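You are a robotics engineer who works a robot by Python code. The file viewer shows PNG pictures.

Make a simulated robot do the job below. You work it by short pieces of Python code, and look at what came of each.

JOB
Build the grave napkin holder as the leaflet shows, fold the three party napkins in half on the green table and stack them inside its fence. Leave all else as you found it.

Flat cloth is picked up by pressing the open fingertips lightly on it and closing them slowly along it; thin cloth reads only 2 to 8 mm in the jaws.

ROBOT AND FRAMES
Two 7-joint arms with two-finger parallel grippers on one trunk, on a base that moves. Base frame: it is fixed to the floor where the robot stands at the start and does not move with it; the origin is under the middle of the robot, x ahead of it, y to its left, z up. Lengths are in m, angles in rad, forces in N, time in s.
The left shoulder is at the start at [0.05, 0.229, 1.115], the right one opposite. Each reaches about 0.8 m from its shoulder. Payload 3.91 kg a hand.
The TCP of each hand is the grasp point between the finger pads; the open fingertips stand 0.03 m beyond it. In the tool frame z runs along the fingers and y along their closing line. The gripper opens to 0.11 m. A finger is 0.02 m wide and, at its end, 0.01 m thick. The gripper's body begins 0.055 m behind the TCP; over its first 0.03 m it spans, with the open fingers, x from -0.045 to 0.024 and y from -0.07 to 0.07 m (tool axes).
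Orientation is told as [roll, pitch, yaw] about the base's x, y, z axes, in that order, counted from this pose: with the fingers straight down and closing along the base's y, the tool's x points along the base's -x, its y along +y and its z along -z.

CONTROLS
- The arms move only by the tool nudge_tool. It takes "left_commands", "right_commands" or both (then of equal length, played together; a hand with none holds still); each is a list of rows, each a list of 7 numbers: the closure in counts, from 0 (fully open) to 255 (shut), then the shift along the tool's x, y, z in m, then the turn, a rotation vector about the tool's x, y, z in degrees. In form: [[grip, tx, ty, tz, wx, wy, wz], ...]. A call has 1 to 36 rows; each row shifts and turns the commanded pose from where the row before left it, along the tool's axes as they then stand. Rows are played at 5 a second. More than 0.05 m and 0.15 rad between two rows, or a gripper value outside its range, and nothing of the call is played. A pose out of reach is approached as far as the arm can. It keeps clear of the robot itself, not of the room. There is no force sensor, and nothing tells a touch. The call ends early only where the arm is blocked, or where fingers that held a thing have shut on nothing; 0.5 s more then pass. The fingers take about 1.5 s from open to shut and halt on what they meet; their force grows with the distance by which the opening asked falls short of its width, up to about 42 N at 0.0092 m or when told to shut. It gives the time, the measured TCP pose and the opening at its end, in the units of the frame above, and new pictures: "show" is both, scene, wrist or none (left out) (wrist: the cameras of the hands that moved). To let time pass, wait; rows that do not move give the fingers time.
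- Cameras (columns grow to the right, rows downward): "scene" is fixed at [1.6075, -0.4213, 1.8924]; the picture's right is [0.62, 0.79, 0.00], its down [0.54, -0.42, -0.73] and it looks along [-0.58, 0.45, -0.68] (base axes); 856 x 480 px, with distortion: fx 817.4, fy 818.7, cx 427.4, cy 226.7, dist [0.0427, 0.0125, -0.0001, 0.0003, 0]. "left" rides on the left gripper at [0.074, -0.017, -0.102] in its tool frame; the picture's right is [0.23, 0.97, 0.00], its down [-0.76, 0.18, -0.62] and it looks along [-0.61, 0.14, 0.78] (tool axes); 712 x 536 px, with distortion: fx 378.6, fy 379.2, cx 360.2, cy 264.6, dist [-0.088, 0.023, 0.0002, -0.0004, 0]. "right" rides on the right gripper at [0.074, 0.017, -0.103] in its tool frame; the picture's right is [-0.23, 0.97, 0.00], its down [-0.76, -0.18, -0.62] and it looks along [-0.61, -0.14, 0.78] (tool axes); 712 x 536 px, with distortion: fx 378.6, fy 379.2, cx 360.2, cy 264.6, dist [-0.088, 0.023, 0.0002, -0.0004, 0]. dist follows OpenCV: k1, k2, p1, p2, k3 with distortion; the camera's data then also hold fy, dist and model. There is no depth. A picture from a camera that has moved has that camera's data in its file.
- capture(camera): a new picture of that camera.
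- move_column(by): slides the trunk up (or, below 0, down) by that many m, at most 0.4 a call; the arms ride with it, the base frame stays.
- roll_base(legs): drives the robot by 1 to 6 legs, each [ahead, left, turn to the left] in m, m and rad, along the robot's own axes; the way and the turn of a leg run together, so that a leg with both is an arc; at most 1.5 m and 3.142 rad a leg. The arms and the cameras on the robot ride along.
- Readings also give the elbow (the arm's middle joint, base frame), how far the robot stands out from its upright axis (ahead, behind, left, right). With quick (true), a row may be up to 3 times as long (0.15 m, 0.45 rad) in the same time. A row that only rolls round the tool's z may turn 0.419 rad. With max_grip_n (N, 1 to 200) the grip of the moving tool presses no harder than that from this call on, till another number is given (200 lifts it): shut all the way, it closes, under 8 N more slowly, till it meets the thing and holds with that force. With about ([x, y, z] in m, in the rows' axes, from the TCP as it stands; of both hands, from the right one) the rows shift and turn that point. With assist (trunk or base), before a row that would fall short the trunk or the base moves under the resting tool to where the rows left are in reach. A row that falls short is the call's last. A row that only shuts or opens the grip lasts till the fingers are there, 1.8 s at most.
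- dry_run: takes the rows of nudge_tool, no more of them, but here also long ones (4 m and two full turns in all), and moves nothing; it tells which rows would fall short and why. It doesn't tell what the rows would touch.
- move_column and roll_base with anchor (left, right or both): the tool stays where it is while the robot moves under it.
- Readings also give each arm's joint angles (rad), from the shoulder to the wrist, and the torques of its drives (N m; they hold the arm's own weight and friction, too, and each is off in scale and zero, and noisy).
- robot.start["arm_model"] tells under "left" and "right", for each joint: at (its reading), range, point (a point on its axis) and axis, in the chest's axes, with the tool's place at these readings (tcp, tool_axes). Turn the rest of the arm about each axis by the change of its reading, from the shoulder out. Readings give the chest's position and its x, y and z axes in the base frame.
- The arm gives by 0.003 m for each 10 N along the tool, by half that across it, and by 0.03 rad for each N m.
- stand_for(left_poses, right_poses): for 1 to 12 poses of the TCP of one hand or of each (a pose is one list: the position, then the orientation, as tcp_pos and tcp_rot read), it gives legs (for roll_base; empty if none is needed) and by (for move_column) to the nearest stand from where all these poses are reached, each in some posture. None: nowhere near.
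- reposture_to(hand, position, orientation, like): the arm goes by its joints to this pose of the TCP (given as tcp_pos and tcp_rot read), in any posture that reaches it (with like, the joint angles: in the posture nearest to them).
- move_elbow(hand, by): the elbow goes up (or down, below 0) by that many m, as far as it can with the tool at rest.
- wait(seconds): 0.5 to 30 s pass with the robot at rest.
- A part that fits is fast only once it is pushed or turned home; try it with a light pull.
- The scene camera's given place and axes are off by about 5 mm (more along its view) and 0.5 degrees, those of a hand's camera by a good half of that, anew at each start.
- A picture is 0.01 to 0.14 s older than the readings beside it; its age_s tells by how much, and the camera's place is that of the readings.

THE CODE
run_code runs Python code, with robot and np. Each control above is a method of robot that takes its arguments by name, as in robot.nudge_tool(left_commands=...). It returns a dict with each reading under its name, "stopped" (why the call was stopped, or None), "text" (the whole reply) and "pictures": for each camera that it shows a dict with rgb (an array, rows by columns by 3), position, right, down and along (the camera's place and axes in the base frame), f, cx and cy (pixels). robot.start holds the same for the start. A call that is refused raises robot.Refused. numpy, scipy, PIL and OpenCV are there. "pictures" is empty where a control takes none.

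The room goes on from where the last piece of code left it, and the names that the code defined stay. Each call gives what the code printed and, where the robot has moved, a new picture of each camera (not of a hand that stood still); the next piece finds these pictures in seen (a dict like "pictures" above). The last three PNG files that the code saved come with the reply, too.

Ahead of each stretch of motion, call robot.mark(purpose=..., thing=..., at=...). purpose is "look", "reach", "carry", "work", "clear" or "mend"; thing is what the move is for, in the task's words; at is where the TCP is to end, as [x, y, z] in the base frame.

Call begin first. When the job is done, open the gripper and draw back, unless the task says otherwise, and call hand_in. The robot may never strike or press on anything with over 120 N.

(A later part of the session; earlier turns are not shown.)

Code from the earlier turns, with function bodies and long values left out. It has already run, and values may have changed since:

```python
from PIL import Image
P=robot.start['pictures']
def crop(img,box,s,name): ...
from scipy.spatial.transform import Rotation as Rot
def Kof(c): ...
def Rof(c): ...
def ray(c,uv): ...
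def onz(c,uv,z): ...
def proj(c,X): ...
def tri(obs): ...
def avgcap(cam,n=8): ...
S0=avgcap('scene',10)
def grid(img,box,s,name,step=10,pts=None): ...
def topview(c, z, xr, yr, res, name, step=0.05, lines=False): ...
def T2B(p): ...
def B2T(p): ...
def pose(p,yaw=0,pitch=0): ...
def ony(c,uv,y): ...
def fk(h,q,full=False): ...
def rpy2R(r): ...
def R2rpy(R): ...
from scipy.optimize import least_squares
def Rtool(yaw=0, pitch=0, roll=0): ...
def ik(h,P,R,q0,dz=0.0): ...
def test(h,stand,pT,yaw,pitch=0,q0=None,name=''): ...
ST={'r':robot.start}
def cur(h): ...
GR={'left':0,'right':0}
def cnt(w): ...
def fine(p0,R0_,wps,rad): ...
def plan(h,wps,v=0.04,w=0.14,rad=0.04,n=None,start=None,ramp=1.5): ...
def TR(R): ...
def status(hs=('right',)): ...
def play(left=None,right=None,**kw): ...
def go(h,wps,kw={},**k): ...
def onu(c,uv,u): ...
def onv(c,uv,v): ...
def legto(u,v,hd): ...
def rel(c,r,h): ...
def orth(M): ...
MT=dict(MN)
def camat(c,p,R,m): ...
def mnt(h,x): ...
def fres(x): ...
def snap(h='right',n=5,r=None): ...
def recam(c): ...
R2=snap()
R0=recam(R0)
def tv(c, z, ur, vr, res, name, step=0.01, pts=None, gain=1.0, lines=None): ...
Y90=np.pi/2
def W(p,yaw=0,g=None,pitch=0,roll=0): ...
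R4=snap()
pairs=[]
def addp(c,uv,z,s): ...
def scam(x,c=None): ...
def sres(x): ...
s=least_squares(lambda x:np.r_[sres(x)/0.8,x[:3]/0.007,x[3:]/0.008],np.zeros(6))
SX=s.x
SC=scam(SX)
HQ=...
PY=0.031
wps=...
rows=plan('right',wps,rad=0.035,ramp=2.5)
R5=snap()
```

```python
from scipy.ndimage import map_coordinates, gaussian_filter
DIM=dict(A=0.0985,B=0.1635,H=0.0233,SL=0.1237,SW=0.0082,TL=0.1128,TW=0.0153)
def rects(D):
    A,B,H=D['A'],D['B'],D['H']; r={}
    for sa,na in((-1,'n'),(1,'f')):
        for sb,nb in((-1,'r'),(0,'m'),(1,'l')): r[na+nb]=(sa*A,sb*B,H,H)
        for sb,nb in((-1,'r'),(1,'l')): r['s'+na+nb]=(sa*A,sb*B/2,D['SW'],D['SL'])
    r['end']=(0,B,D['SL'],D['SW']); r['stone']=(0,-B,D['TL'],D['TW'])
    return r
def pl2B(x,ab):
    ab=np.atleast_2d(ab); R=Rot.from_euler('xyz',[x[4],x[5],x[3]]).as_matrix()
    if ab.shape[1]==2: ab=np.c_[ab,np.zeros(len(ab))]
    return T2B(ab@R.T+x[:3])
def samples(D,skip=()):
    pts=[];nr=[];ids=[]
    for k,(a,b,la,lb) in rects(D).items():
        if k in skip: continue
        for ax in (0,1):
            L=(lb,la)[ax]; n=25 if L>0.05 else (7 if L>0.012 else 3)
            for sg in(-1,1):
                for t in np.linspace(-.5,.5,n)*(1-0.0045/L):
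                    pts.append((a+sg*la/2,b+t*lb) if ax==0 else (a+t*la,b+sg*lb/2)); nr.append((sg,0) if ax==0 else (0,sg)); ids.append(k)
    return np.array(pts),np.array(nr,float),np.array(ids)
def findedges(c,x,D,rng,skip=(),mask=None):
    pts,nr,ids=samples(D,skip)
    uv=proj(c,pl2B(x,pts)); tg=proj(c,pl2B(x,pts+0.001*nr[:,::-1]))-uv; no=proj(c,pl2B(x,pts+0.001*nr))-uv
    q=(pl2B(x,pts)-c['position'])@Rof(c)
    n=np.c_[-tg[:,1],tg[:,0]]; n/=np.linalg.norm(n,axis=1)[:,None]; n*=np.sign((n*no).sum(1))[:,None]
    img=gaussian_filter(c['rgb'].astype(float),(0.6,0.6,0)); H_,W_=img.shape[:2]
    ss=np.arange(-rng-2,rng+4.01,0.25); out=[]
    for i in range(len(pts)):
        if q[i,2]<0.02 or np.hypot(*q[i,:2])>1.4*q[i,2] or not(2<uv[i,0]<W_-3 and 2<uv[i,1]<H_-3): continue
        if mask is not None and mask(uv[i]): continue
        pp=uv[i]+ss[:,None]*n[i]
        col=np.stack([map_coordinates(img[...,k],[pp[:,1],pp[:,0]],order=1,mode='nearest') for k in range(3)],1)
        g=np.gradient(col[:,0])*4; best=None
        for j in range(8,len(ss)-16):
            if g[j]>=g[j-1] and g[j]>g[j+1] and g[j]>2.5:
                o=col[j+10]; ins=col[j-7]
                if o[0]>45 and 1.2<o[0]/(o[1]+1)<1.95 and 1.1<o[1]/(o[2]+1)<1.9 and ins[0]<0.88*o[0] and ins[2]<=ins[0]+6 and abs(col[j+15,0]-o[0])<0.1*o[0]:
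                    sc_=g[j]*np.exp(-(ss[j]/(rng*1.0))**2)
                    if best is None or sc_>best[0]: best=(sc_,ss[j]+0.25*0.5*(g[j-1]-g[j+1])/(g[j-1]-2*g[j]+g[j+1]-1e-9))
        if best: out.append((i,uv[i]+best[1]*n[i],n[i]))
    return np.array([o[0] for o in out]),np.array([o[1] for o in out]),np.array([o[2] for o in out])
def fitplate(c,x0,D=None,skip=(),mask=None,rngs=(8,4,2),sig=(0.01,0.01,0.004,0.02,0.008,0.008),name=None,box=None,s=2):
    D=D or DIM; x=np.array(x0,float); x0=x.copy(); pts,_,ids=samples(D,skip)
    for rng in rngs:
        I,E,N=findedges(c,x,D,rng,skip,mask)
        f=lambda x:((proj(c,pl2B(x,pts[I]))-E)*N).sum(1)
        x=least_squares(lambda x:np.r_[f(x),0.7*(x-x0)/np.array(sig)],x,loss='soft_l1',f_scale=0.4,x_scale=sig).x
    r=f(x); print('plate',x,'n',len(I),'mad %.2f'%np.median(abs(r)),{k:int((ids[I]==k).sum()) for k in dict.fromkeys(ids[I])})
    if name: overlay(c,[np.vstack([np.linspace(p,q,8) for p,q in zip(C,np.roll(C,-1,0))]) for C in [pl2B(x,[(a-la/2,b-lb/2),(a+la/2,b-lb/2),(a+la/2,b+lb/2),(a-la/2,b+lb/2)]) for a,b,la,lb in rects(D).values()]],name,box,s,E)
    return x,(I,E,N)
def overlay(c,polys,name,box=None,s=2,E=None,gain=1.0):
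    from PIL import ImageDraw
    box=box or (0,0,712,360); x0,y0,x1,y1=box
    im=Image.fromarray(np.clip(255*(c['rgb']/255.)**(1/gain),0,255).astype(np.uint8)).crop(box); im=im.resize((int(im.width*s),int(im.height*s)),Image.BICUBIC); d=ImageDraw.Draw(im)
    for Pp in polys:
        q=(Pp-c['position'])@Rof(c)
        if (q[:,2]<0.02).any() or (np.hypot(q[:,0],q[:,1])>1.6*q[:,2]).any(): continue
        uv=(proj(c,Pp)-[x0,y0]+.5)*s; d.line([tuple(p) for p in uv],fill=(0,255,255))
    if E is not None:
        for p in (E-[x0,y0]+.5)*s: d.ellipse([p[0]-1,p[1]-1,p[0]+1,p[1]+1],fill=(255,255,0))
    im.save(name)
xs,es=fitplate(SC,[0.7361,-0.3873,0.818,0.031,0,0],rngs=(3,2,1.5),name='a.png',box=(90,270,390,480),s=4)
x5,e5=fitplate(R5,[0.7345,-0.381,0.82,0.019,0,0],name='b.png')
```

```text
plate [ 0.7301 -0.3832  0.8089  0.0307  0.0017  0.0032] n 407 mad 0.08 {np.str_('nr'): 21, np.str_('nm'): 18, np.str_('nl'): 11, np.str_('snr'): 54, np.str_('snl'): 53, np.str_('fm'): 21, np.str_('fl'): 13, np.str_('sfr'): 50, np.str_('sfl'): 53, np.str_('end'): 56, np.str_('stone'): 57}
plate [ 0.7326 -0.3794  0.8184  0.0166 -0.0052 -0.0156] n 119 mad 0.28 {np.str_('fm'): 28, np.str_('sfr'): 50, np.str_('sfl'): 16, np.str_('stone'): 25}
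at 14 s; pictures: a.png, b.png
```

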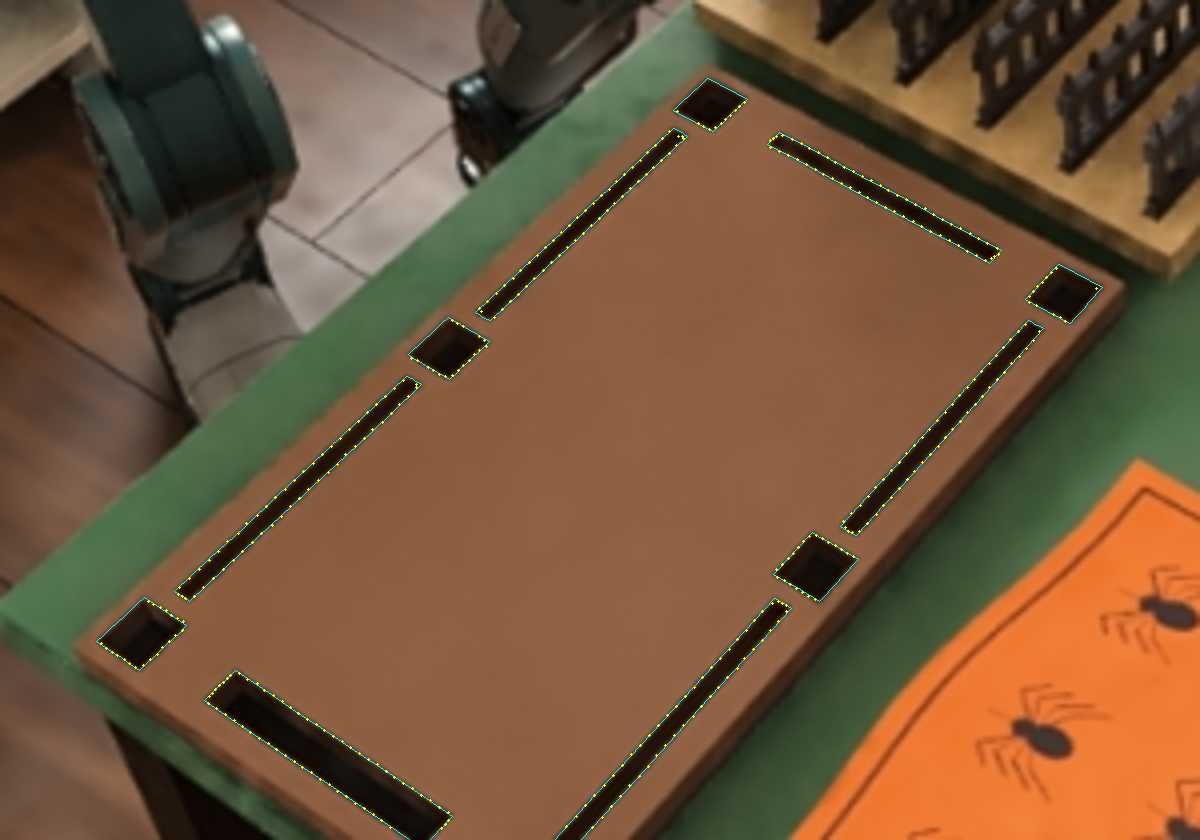

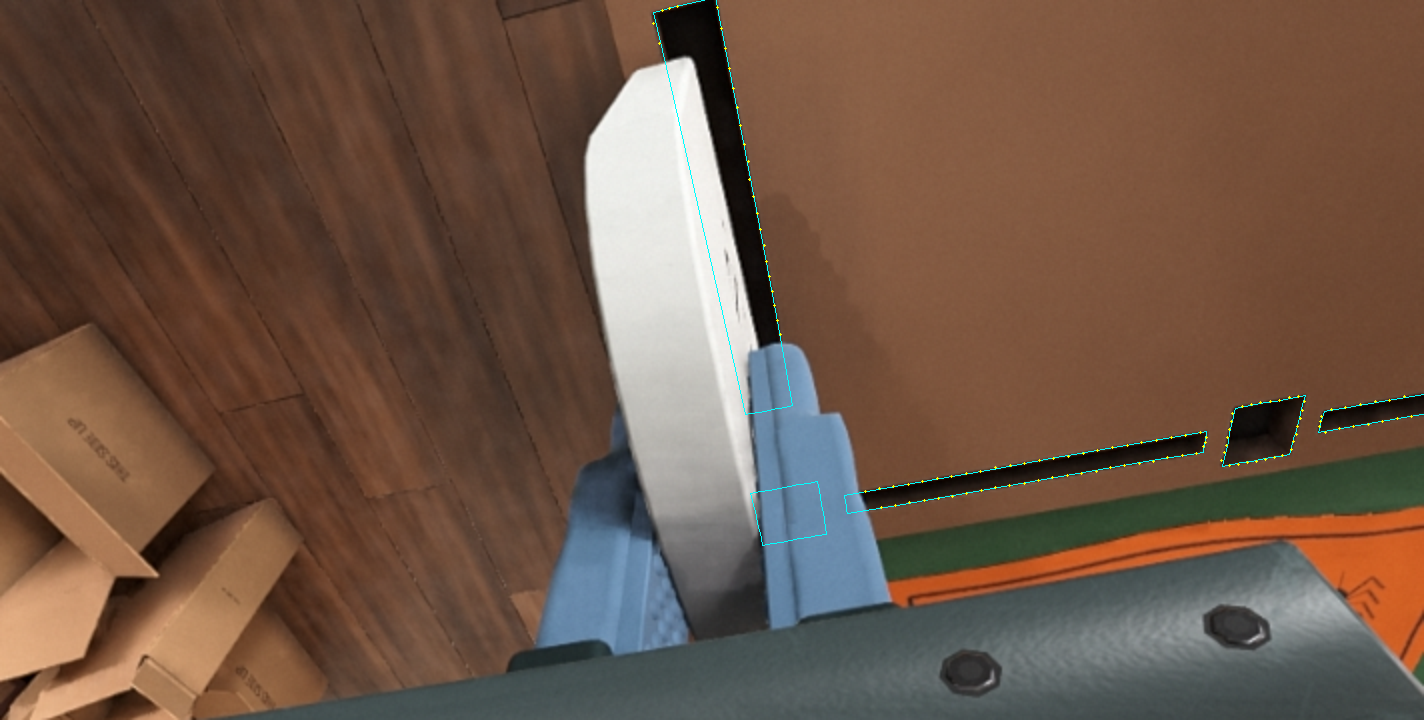

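```python
keys=['B','H','SL','SW','TL','TW']
def jres(z):
    D=dict(DIM); D.update(dict(zip(keys,z[12:])))
    pts=samples(D)[0]; out=[]
    for c,x,(I,E,N),wt in ((SC,z[:6],es,1.0),(R5,z[6:12],e5,0.6)):
        out.append(wt*((proj(c,pl2B(x,pts[I]))-E)*N).sum(1))
    return np.concatenate(out)
z0=np.r_[xs,x5,[DIM[k] for k in keys]]
s=least_squares(jres,z0,loss='soft_l1',f_scale=0.3,x_scale=np.full(18,0.001)); print(s.x[:6],s.x[6:12],dict(zip(keys,s.x[12:].round(5))),np.median(abs(s.fun)))
def toolcam(c): return camat(c,np.zeros(3),np.eye(3),MT[c['h']])
grid(R5['rgb'],(290,0,400,90),10,'a.png',10)
tc=toolcam(R5)
for z in (0.083,0.087,0.091):
    print(z,[onz(tc,uv,z)[:2] for uv in [(345,27.3),(317,35),(378.8,173)]])
```

```text
[ 0.7339 -0.3861  0.8149  0.0268  0.0081 -0.0054] [ 0.7318 -0.3808  0.8181  0.0213  0.001  -0.0311] {'B': np.float64(0.16211), 'H': np.float64(0.02337), 'SL': np.float64(0.12273), 'SW': np.float64(0.00812), 'TL': np.float64(0.11268), 'TW': np.float64(0.01539)} 0.08013578001375334
0.083 [array([0.0554, 0.0068]), array([ 0.0554, -0.0057]), array([-0.0147,  0.0072])]
0.087 [array([0.0551, 0.0066]), array([ 0.055 , -0.0062]), array([-0.0166,  0.007 ])]
0.091 [array([0.0547, 0.0064]), array([ 0.0546, -0.0067]), array([-0.0184,  0.0068])]
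at 14 s; pictures: a.png
```

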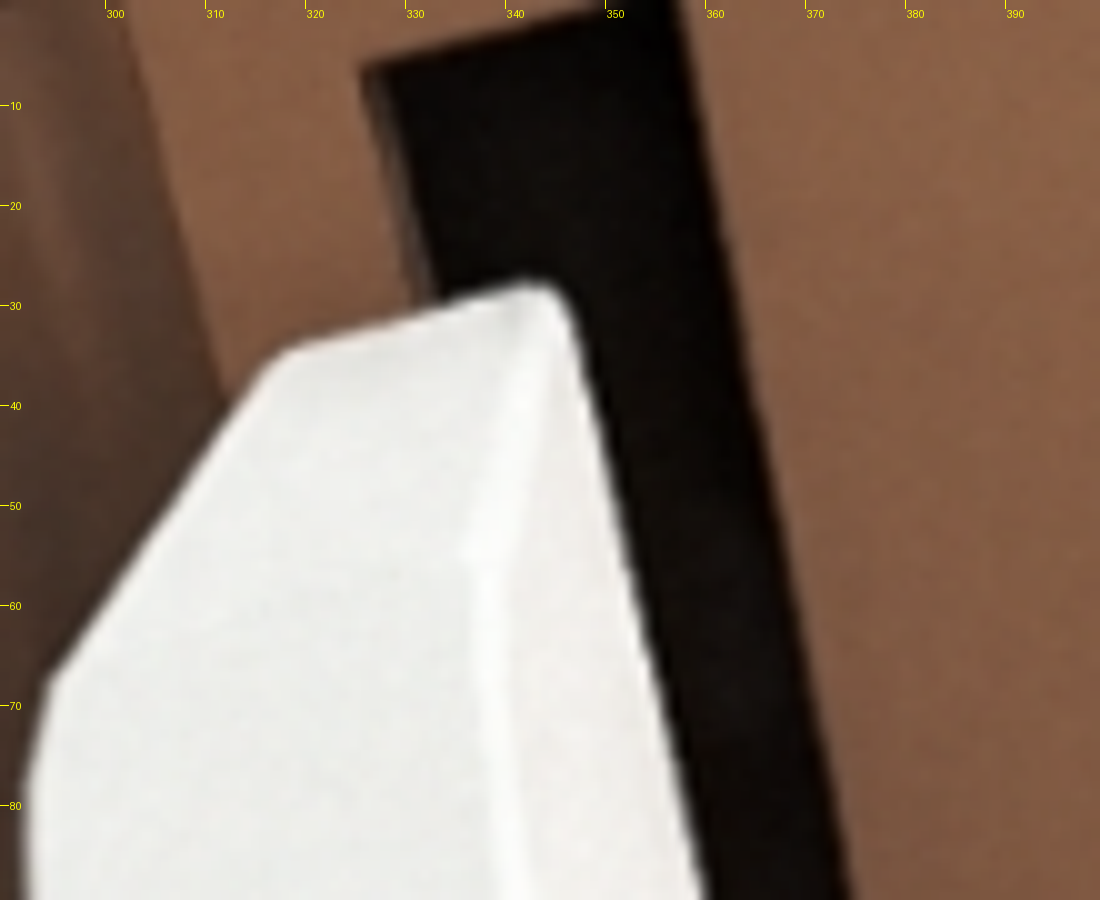

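```python
go('right',[W((0.7352,-0.5436,0.911),0.019)],v=0.012); status()
R6=snap()
x6,e6=fitplate(R6,x5,name='b.png')
grid(R6['rgb'],(290,0,420,190),6,'a.png',10)
def part_rect(c,cx,cy,lx,ly,z):
    return np.array([c['tp']+c['tR']@np.array([cx+sx*lx/2,cy+sy*ly/2,z]) for sx,sy in((1,1),(1,-1),(-1,-1),(-1,1),(1,1))])
print(B2T(pl2B(x6,[(0,-DIM['B'])])),B2T(part_rect(R6,-0.0005,0.0002,0.112,0.014,0.087)[:4].mean(0)))
print(B2T(onz(R6,[(326,6)],0.818)))
```

```text
right T [ 0.7353 -0.5437  0.9105] rpy [0.    0.001 0.025] w 0.0139 elb [ 0.457 -0.526  1.211] q [1.299, 1.356, -1.677, 1.368, 1.59, -1.196, -0.014] tq [11.02, 2.08, 9.92, -1.57, 0.45, -0.12, -0.24]
t 15.5 chest [0.3251 0.0011 1.2355] hd -0.002 stopped None
plate [ 0.7328 -0.3795  0.8178  0.0168 -0.005  -0.0243] n 112 mad 0.22 {np.str_('fm'): 28, np.str_('sfr'): 47, np.str_('sfl'): 14, np.str_('stone'): 23}
[[ 0.7355 -0.543   0.8186]] [ 0.7357 -0.5435  0.8235]
[[ 0.6706 -0.545   0.818 ]]
at 15 s; pictures: scene, right, b.png, a.png
```

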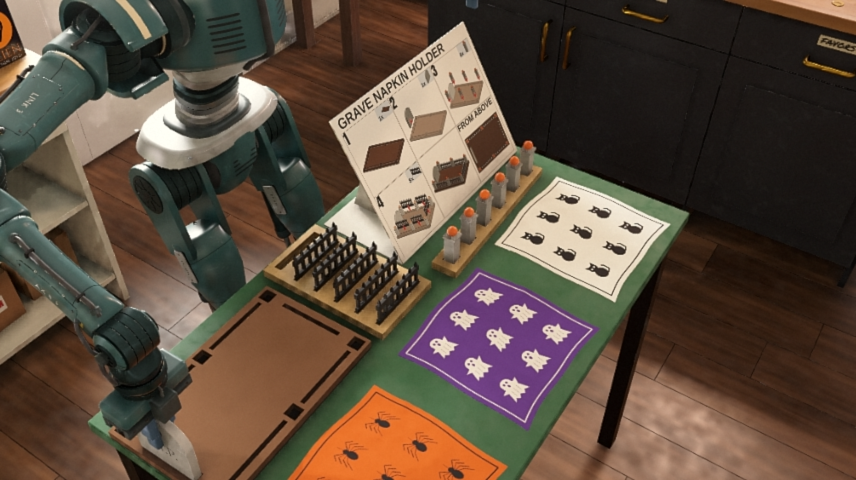

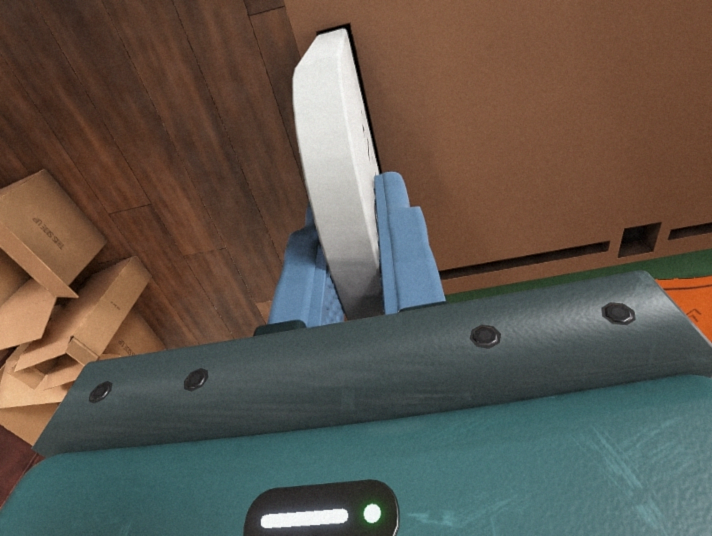

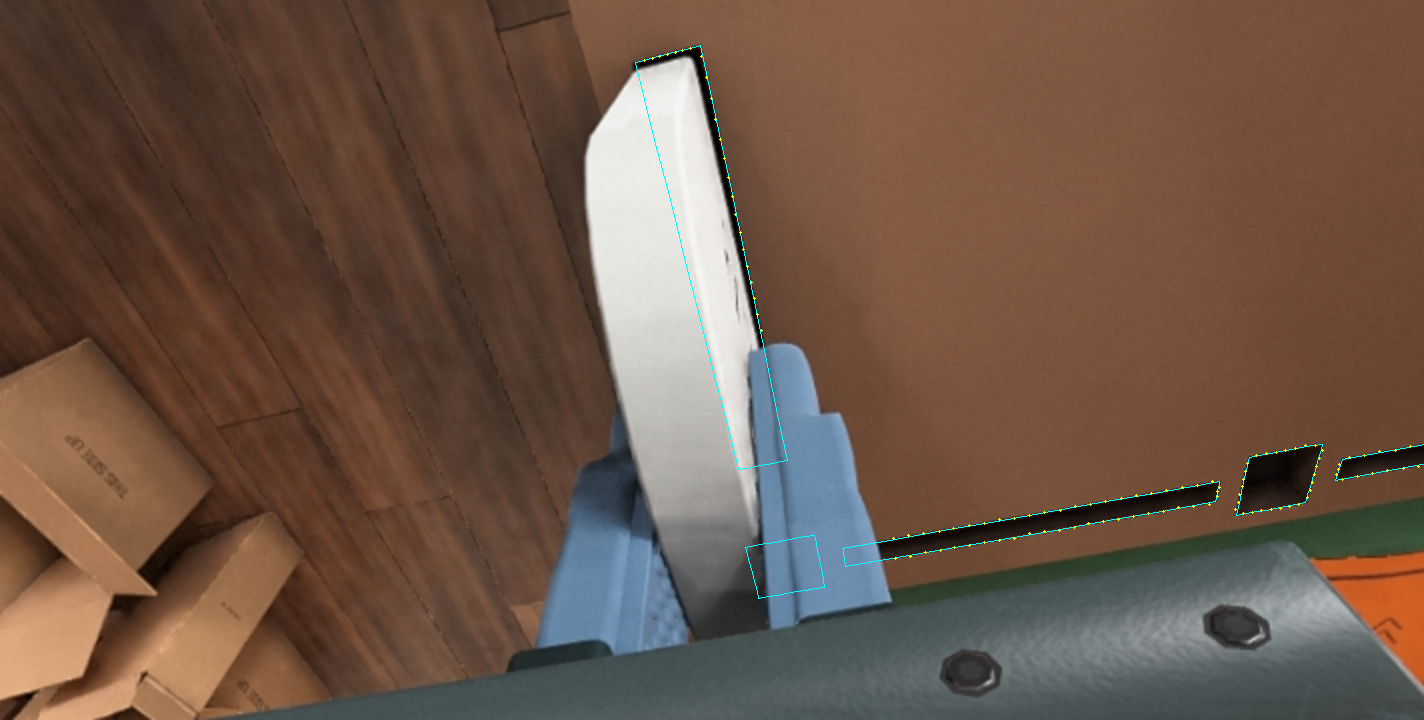

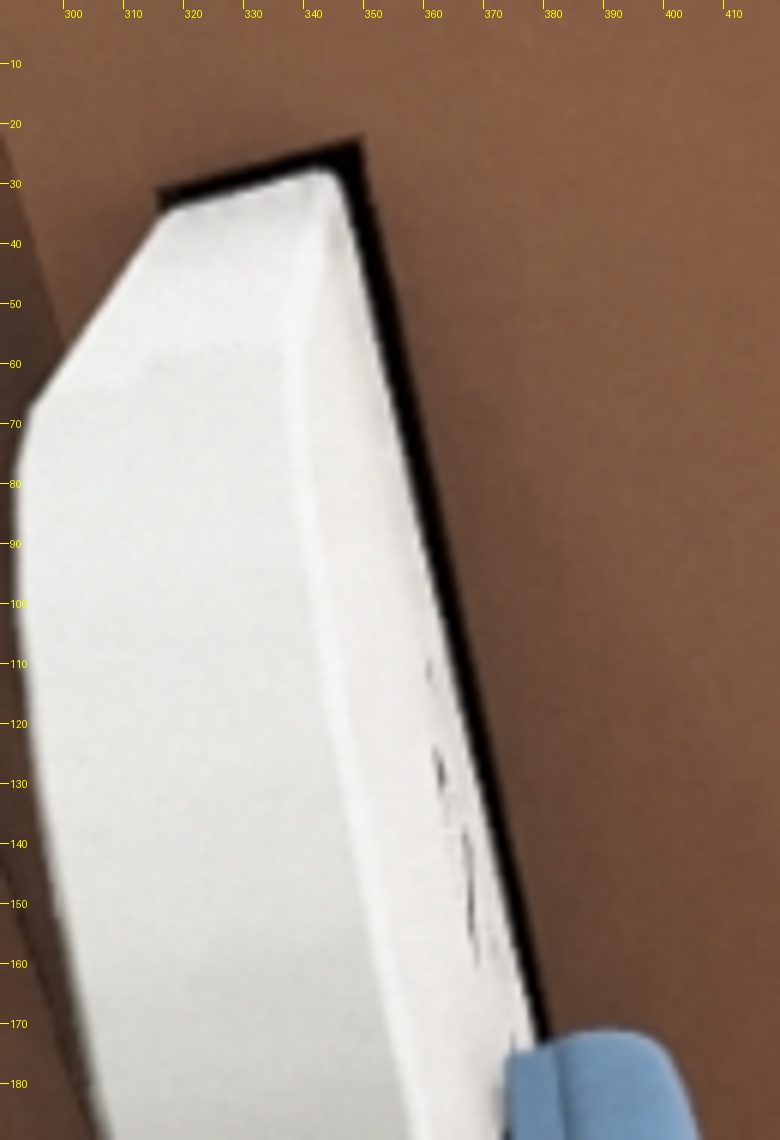

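```python
def force(h,r0,r1):
    q=np.array(r1[h+'_joint angles']); p,R,pts,ax=fk(h,q,True)
    J=np.cross(ax,p-pts); dt=np.array(r1[h+'_joint torques'])-np.array(r0[h+'_joint torques'])
    F=np.linalg.lstsq(J[:4],dt[:4],rcond=None)[0]
    return B2T(np.array(r1['chest axes']).T@F)
r_free=ST['r']
robot.mark(purpose='work',thing='headstone',at=list(T2B([0.7348,-0.5433,0.892])))
go('right',[W((0.7348,-0.5433,0.907),0.019),W((0.7348,-0.5433,0.889),0.019)],v=0.005,rad=0.002); status(); print(force('right',r_free,ST['r']))
R7=snap()
x7,e7=fitplate(R7,x6,skip=('stone',))
grid(R7['rgb'],(290,0,420,190),6,'a.png',10)
```

```text
right T [ 0.7346 -0.543   0.8965] rpy [-0.002 -0.007  0.015] w 0.0139 elb [ 0.459 -0.525  1.207] q [1.262, 1.34, -1.682, 1.349, 1.592, -1.147, -0.009] tq [6.53, 1.13, 5.28, -1.53, 0.12, -0.33, -0.22]
t 16.9 chest [0.3241 0.0022 1.2359] hd -0.002 stopped None
[ -0.7179  -0.3899 -13.2173]
plate [ 0.7316 -0.3809  0.8196  0.0151 -0.0038 -0.024 ] n 82 mad 0.21 {np.str_('fm'): 26, np.str_('sfr'): 47, np.str_('sfl'): 9}
at 17 s; pictures: scene, right, a.png
```

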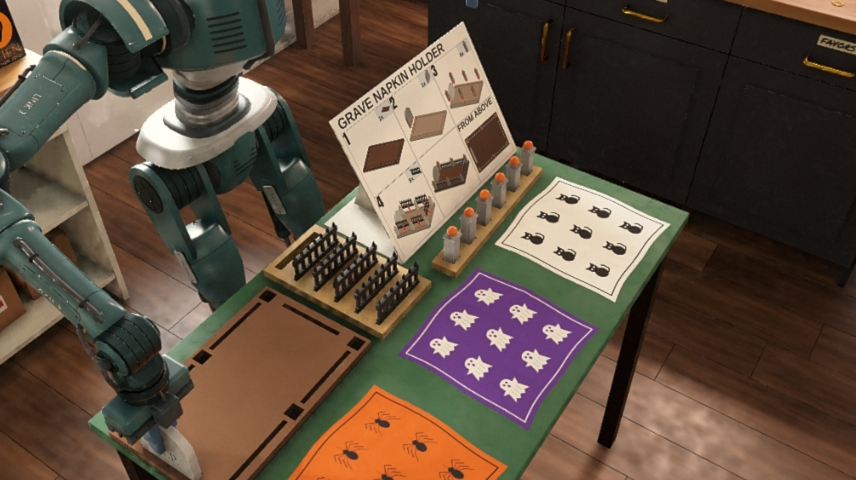

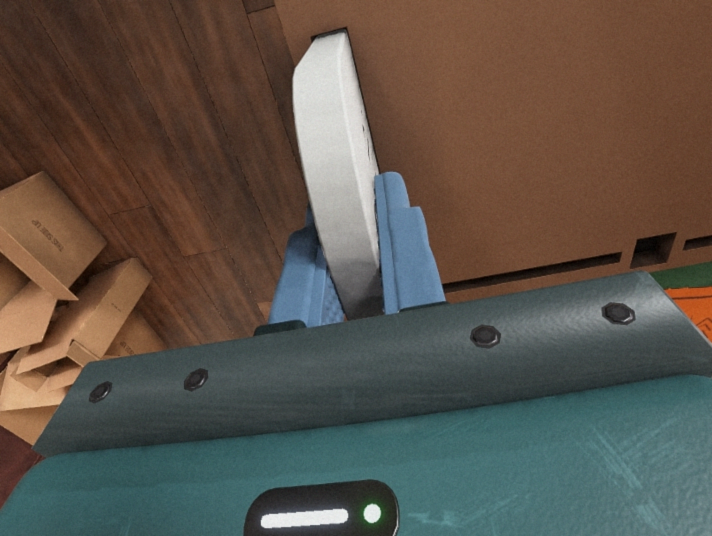

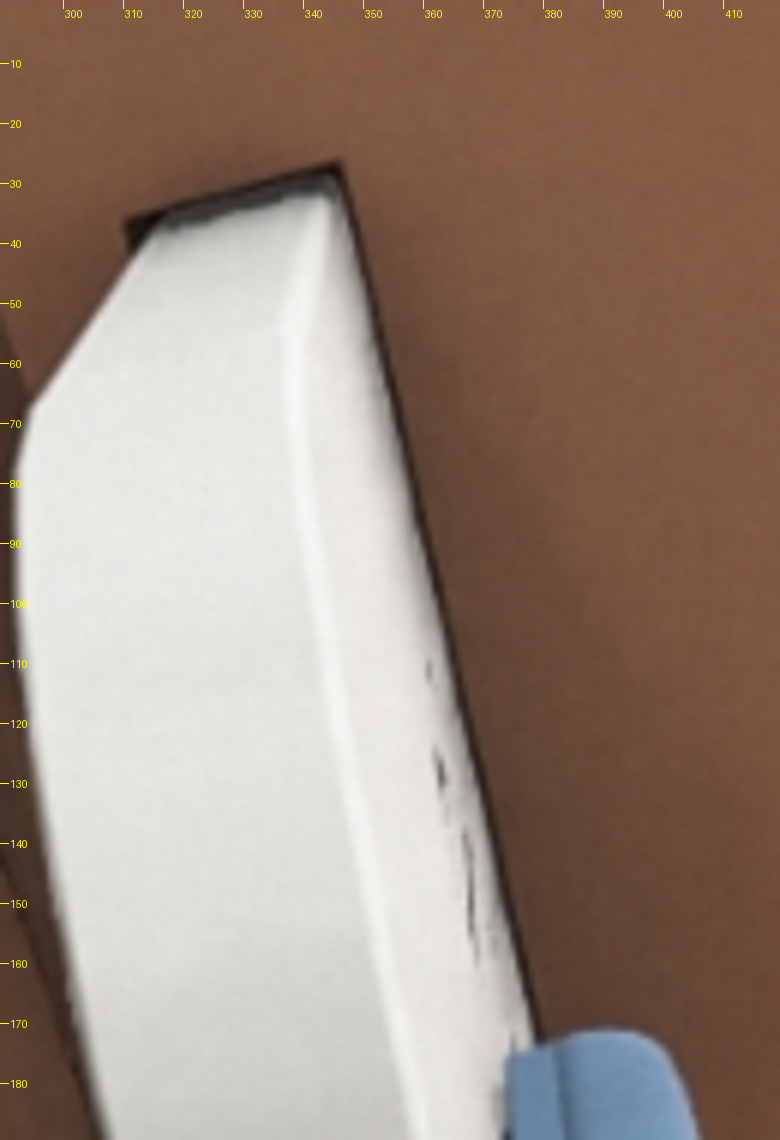

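```python
def push(h,d,n=2,g=None):
    return play(**{h:[[GR[h] if g is None else g,0,0,d/n,0,0,0]]*n})
for i in range(3):
    r=push('right',0.005); print(B2T(r['right_tcp_pos']),TR(cur('right')[1]),force('right',r_free,r),r['right_width'],r['time'],B2T(r['chest position']))
    if r['stopped'] or r['right_tcp_pos'][2]<0.8935: break
R8=snap()
x8,e8=fitplate(R8,x7,skip=('stone',))
grid(R8['rgb'],(290,0,420,190),6,'a.png',10)
```

```text
[ 0.7346 -0.543   0.8964] [-0.002 -0.01   0.014] [  0.5048   0.0262 -25.2908] 0.0139 17.4 [0.3233 0.003  1.2358]
[ 0.7346 -0.543   0.8963] [-0.001 -0.014  0.015] [  5.4882  -1.3085 -40.7623] 0.0139 18.0 [0.3225 0.004  1.2359]
[ 0.7346 -0.543   0.8963] [-0.001 -0.014  0.015] [  5.5784  -1.0173 -51.7499] 0.0139 18.6 [0.3216 0.0049 1.236 ]
plate [ 0.7304 -0.3816  0.8206  0.0174 -0.0041 -0.0234] n 84 mad 0.21 {np.str_('fm'): 28, np.str_('sfr'): 47, np.str_('sfl'): 9}
at 19 s; pictures: scene, a.png
```

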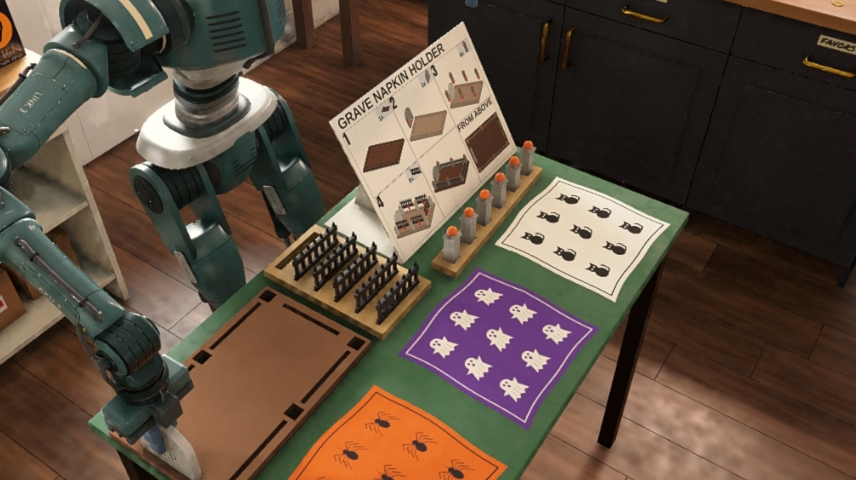

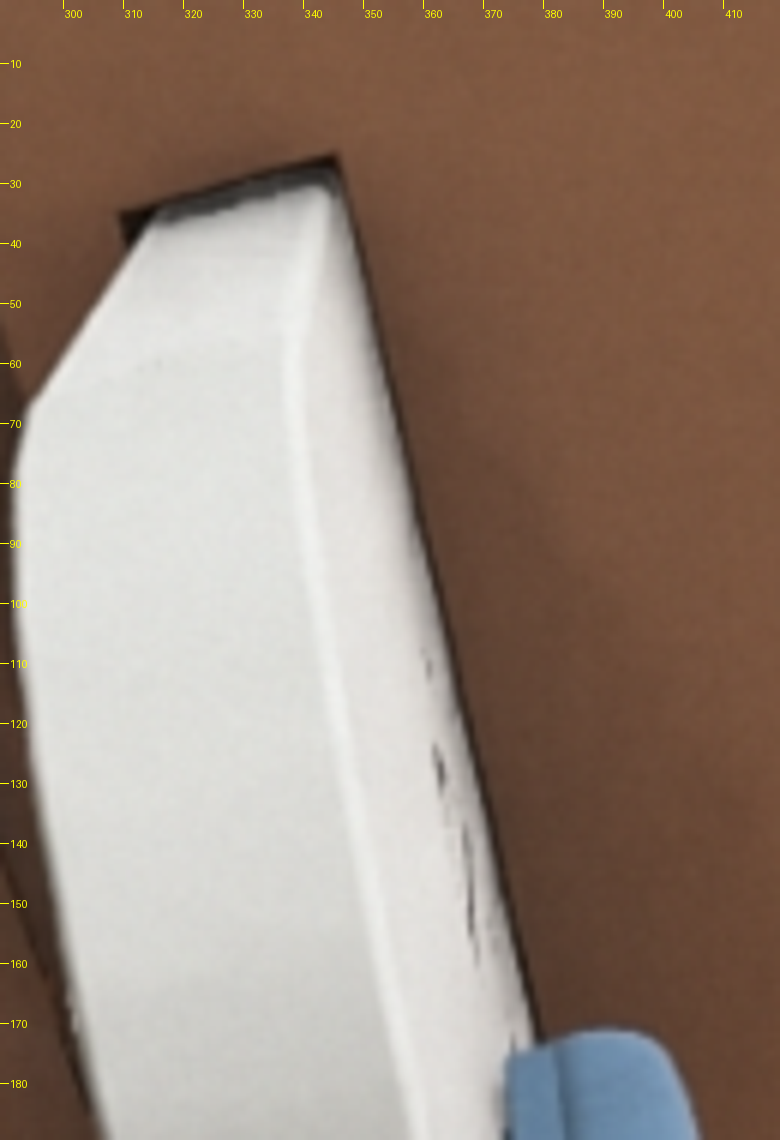

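```python
r=push('right',-0.0265,n=4); status(); print(force('right',r_free,r))
R9=snap()
x9,e9=fitplate(R9,x7,skip=('stone',))
for c,x in ((R6,x6),(R7,x7),(R8,x8),(R9,x9)):
    print('slot in tool',c['tR'].T@(pl2B(x,[(0,-DIM['B'])])[0]-c['tp']), 'fm',c['tR'].T@(pl2B(x,[(DIM['A'],0)])[0]-c['tp']))
grid(R9['rgb'],(290,0,420,190),6,'a.png',10)
```

```text
right T [ 0.7344 -0.5432  0.9006] rpy [-0.002  0.     0.018] w 0.0139 elb [ 0.458 -0.527  1.207] q [1.262, 1.349, -1.663, 1.361, 1.585, -1.171, -0.005] tq [10.47, 3.7, 9.49, -1.38, 0.05, -0.28, -0.17]
t 20.4 chest [0.3253 0.001  1.2359] hd -0.002 stopped None
[-5.3149  0.7661  3.6722]
plate [ 0.731  -0.381   0.8198  0.015  -0.0056 -0.0241] n 85 mad 0.24 {np.str_('fm'): 28, np.str_('sfr'): 47, np.str_('sfl'): 10}
slot in tool [-0.0004  0.0007  0.0919] fm [-0.1002  0.1634  0.0902]
slot in tool [ 0.0012 -0.0012  0.0763] fm [-0.0973  0.1623  0.0749]
slot in tool [ 0.0025 -0.002   0.075 ] fm [-0.0956  0.1618  0.0746]
slot in tool [ 0.001  -0.0011  0.0799] fm [-0.098   0.1621  0.0781]
at 20 s; pictures: scene, right, left, a.png
```

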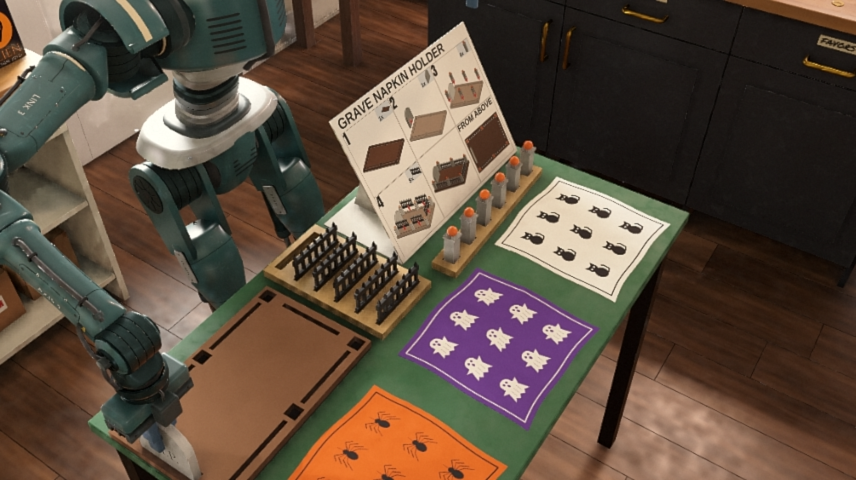

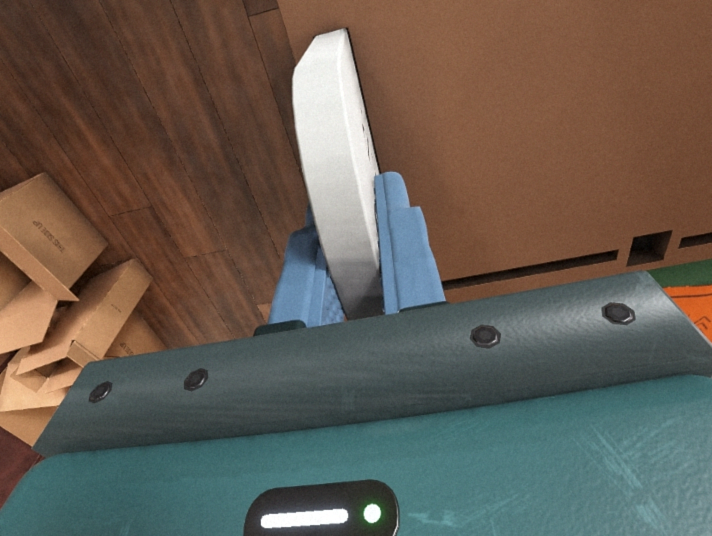

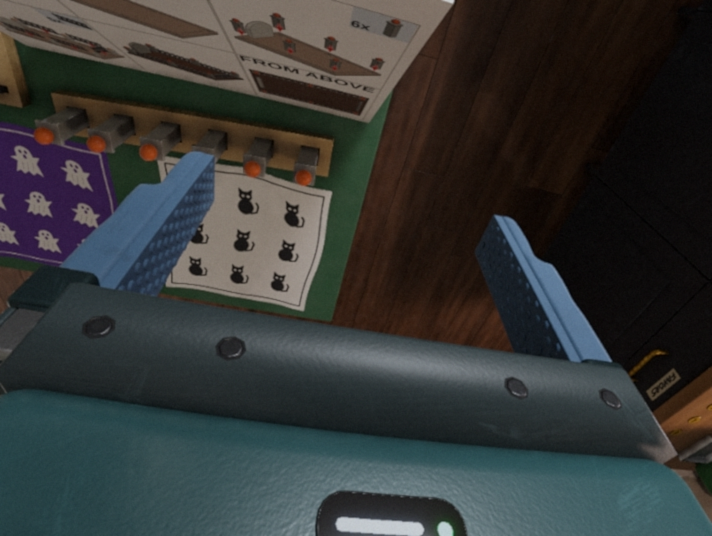

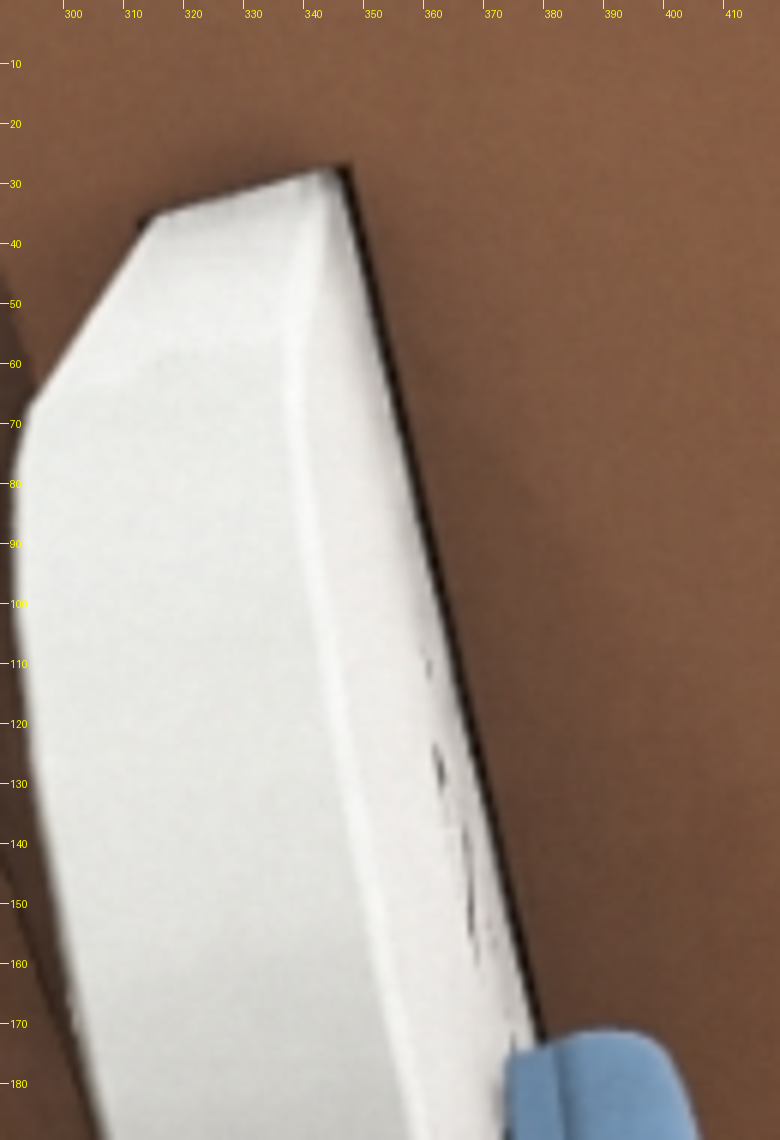

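```python
robot.mark(purpose='mend',thing='headstone',at=list(T2B([0.7348,-0.5433,0.912])))
r=push('right',-0.012,n=3); status(); r_free=r
R10=snap(); S10=scam(SX,avgcap('scene',8))
x10,e10=fitplate(R10,x6)
grid(S10['rgb'],(125,400,225,480),12,'a.png',10)
grid(R5['rgb'],(590,180,690,250),12,'b.png',10)
grid(S10['rgb'],(255,215,345,285),12,'c.png',10)
```

```text
right T [ 0.7332 -0.5442  0.9126] rpy [-0.005  0.002  0.015] w 0.0139 elb [ 0.453 -0.527  1.21 ] q [1.279, 1.365, -1.649, 1.382, 1.574, -1.204, 0.003] tq [11.1, 2.43, 9.88, -1.45, 0.36, -0.2, -0.24]
t 21.5 chest [0.3253 0.0008 1.2359] hd -0.002 stopped None
plate [ 0.7328 -0.3797  0.8174  0.0169 -0.0039 -0.0291] n 107 mad 0.25 {np.str_('fm'): 28, np.str_('sfr'): 49, np.str_('sfl'): 13, np.str_('stone'): 17}
at 21 s; pictures: scene, right, a.png, b.png, c.png
```

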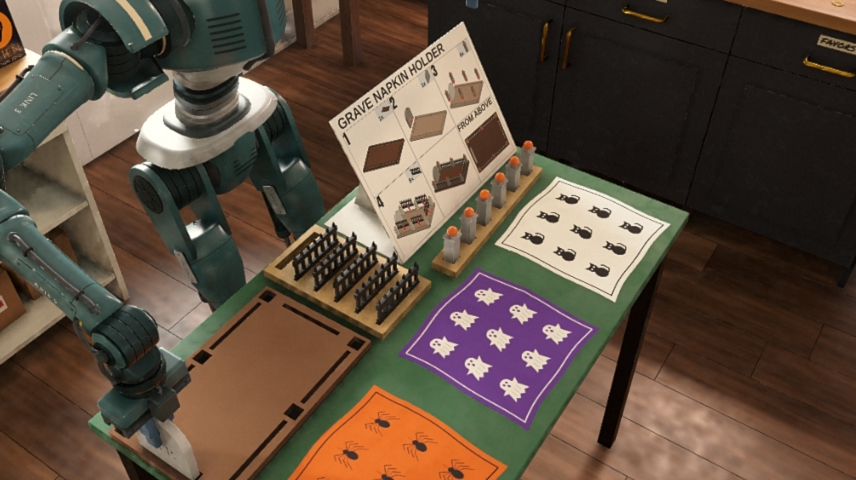

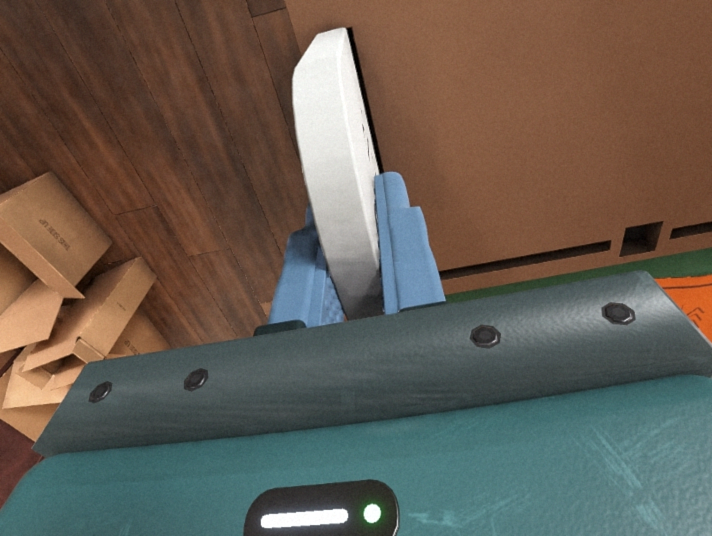

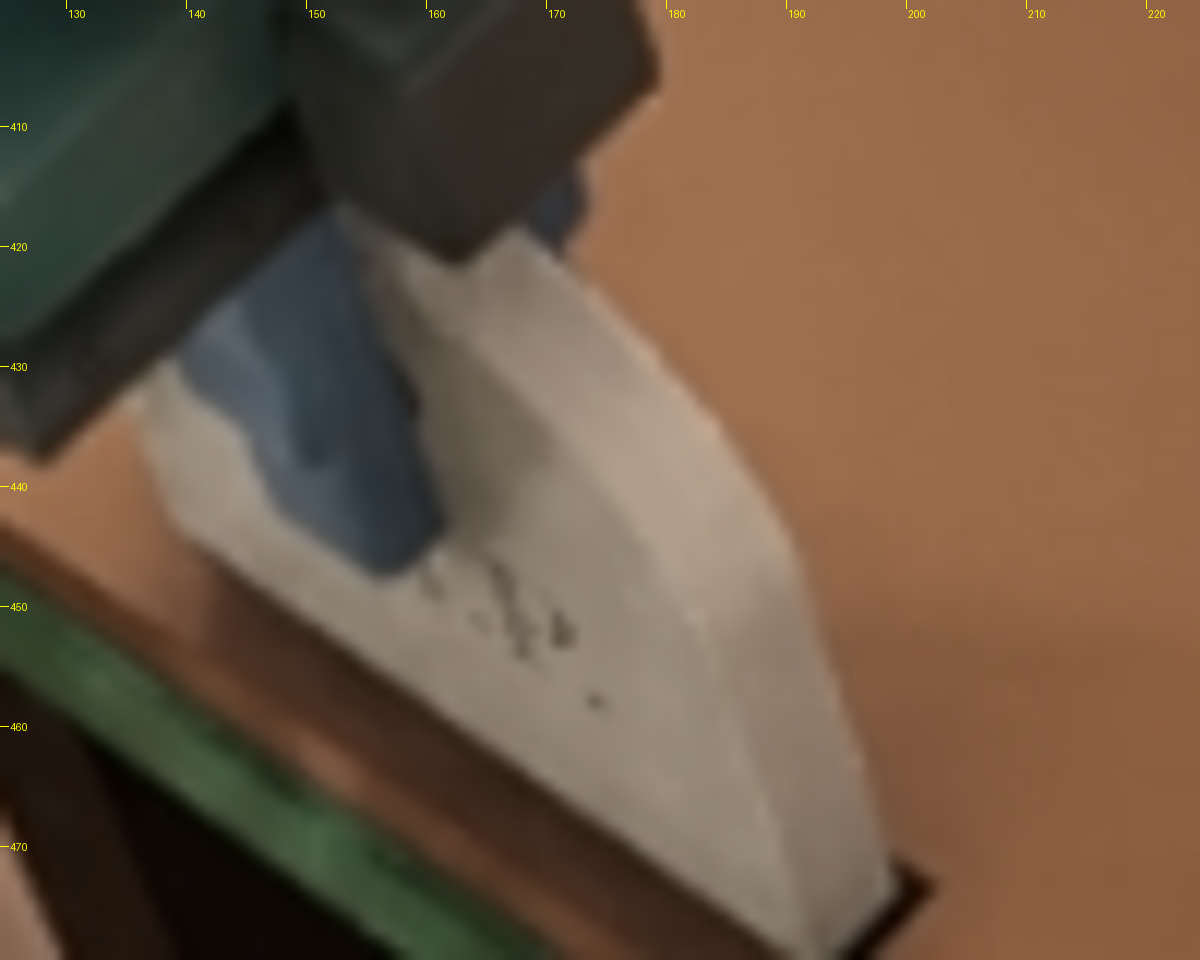

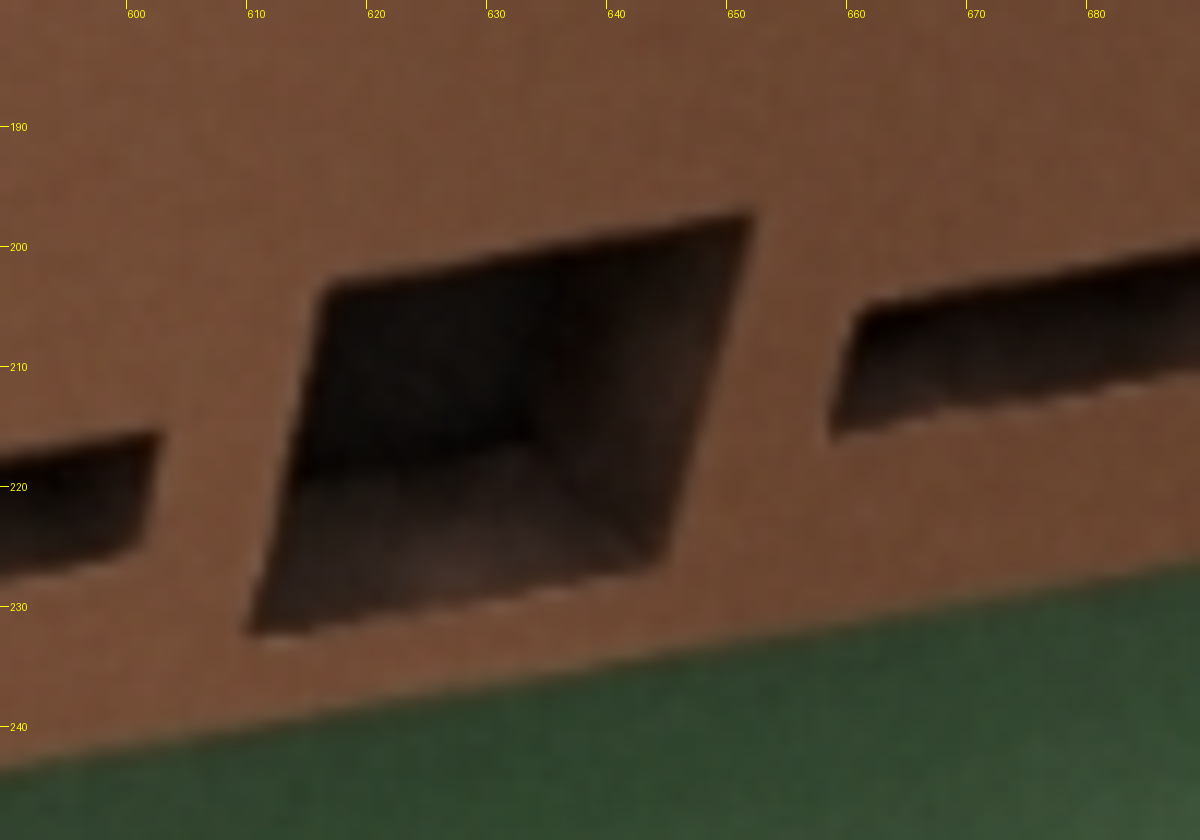

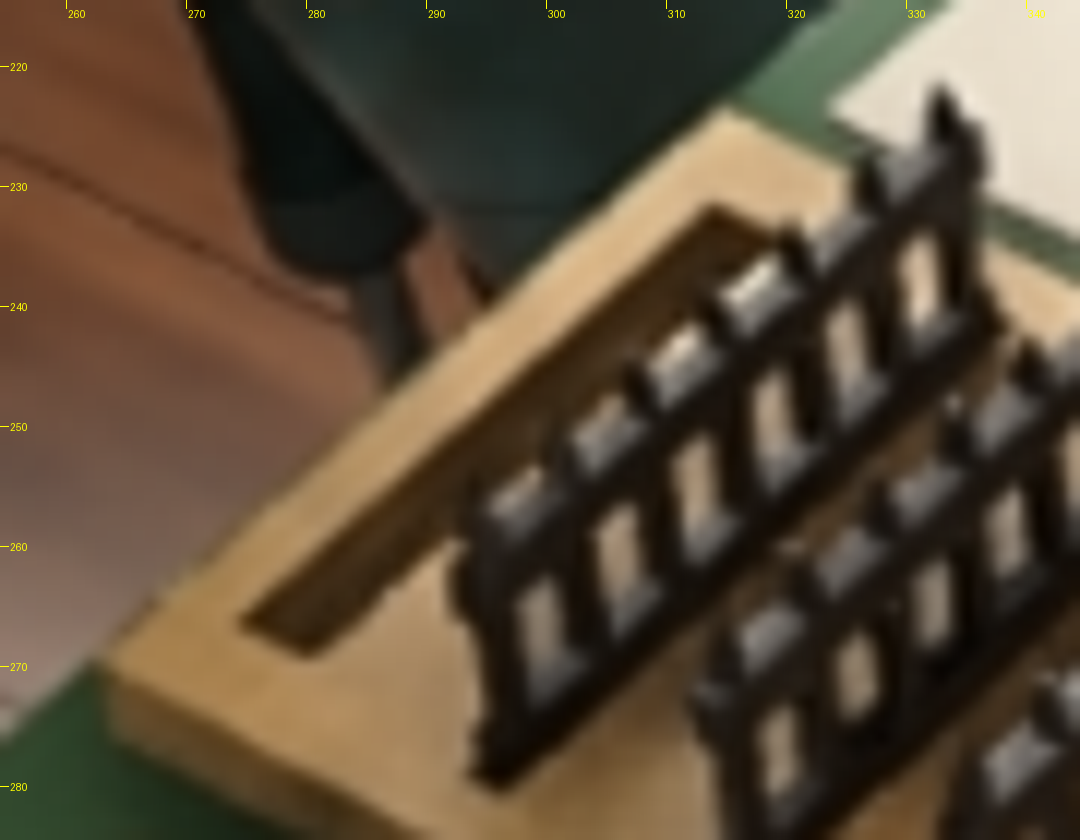

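```python
def toplate(x,X):
    R=Rot.from_euler('xyz',[x[4],x[5],x[3]]).as_matrix(); return (B2T(X)-x[:3])@R
def rayplate(c,x,uv,axis,val):
    p=toplate(x,c['position']); d=toplate(x,c['position']+ray(c,uv)[0])-p
    return p+d*(val-p[axis])/d[axis]
B=DIM['B']
print('hole floor',rayplate(R5,x5,(633.5,216.3),0,DIM['A']+DIM['H']/2),rayplate(R5,x5,(633.5,216.3),1,DIM['H']/2))
print('slot floor (scene)',rayplate(SC,xs,(149.8,442),0,-DIM['TL']/2),rayplate(SC,xs,(149.8,442),1,-B+DIM['TW']/2))
st=toplate(x10,part_rect(R10,-0.0005,0.0002,0.111,0.014,0.087)[:4]); print(st)
for uv,k in (((199.3,473.8),2),((138.8,443),0)):
    for ax in (0,1):
        val=(st[:,0].max(),st[:,1].max())[ax] if k==2 else (st[:,0].min(),st[:,1].min())[ax]
        print(uv,ax,rayplate(SC,xs,uv,ax,val))
for uv in [(150,449.7),(170,463.3),(185,475.5)]: print(rayplate(SC,xs,uv,1,st[:,1].min()))
```

```text
hole floor [ 0.1101  0.0122 -0.0141] [ 0.1096  0.0116 -0.0134]
slot floor (scene) [-0.0564 -0.1563 -0.0125] [-0.0574 -0.1559 -0.0139]
[[-0.0573 -0.1576  0.0093]
 [-0.0573 -0.1716  0.0093]
 [ 0.0537 -0.1718  0.0059]
 [ 0.0537 -0.1578  0.0058]]
(199.3, 473.8) 0 [ 0.0537 -0.1595  0.0019]
(199.3, 473.8) 1 [ 0.0505 -0.1576 -0.0036]
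(138.8, 443) 0 [-0.0573 -0.1722  0.0051]
(138.8, 443) 1 [-0.0581 -0.1718  0.004 ]
[-0.0334 -0.1718  0.0071]
[ 0.008  -0.1718  0.0067]
[ 0.0366 -0.1718 -0.0008]
at 21 s; pictures: none, as the robot has not moved
```

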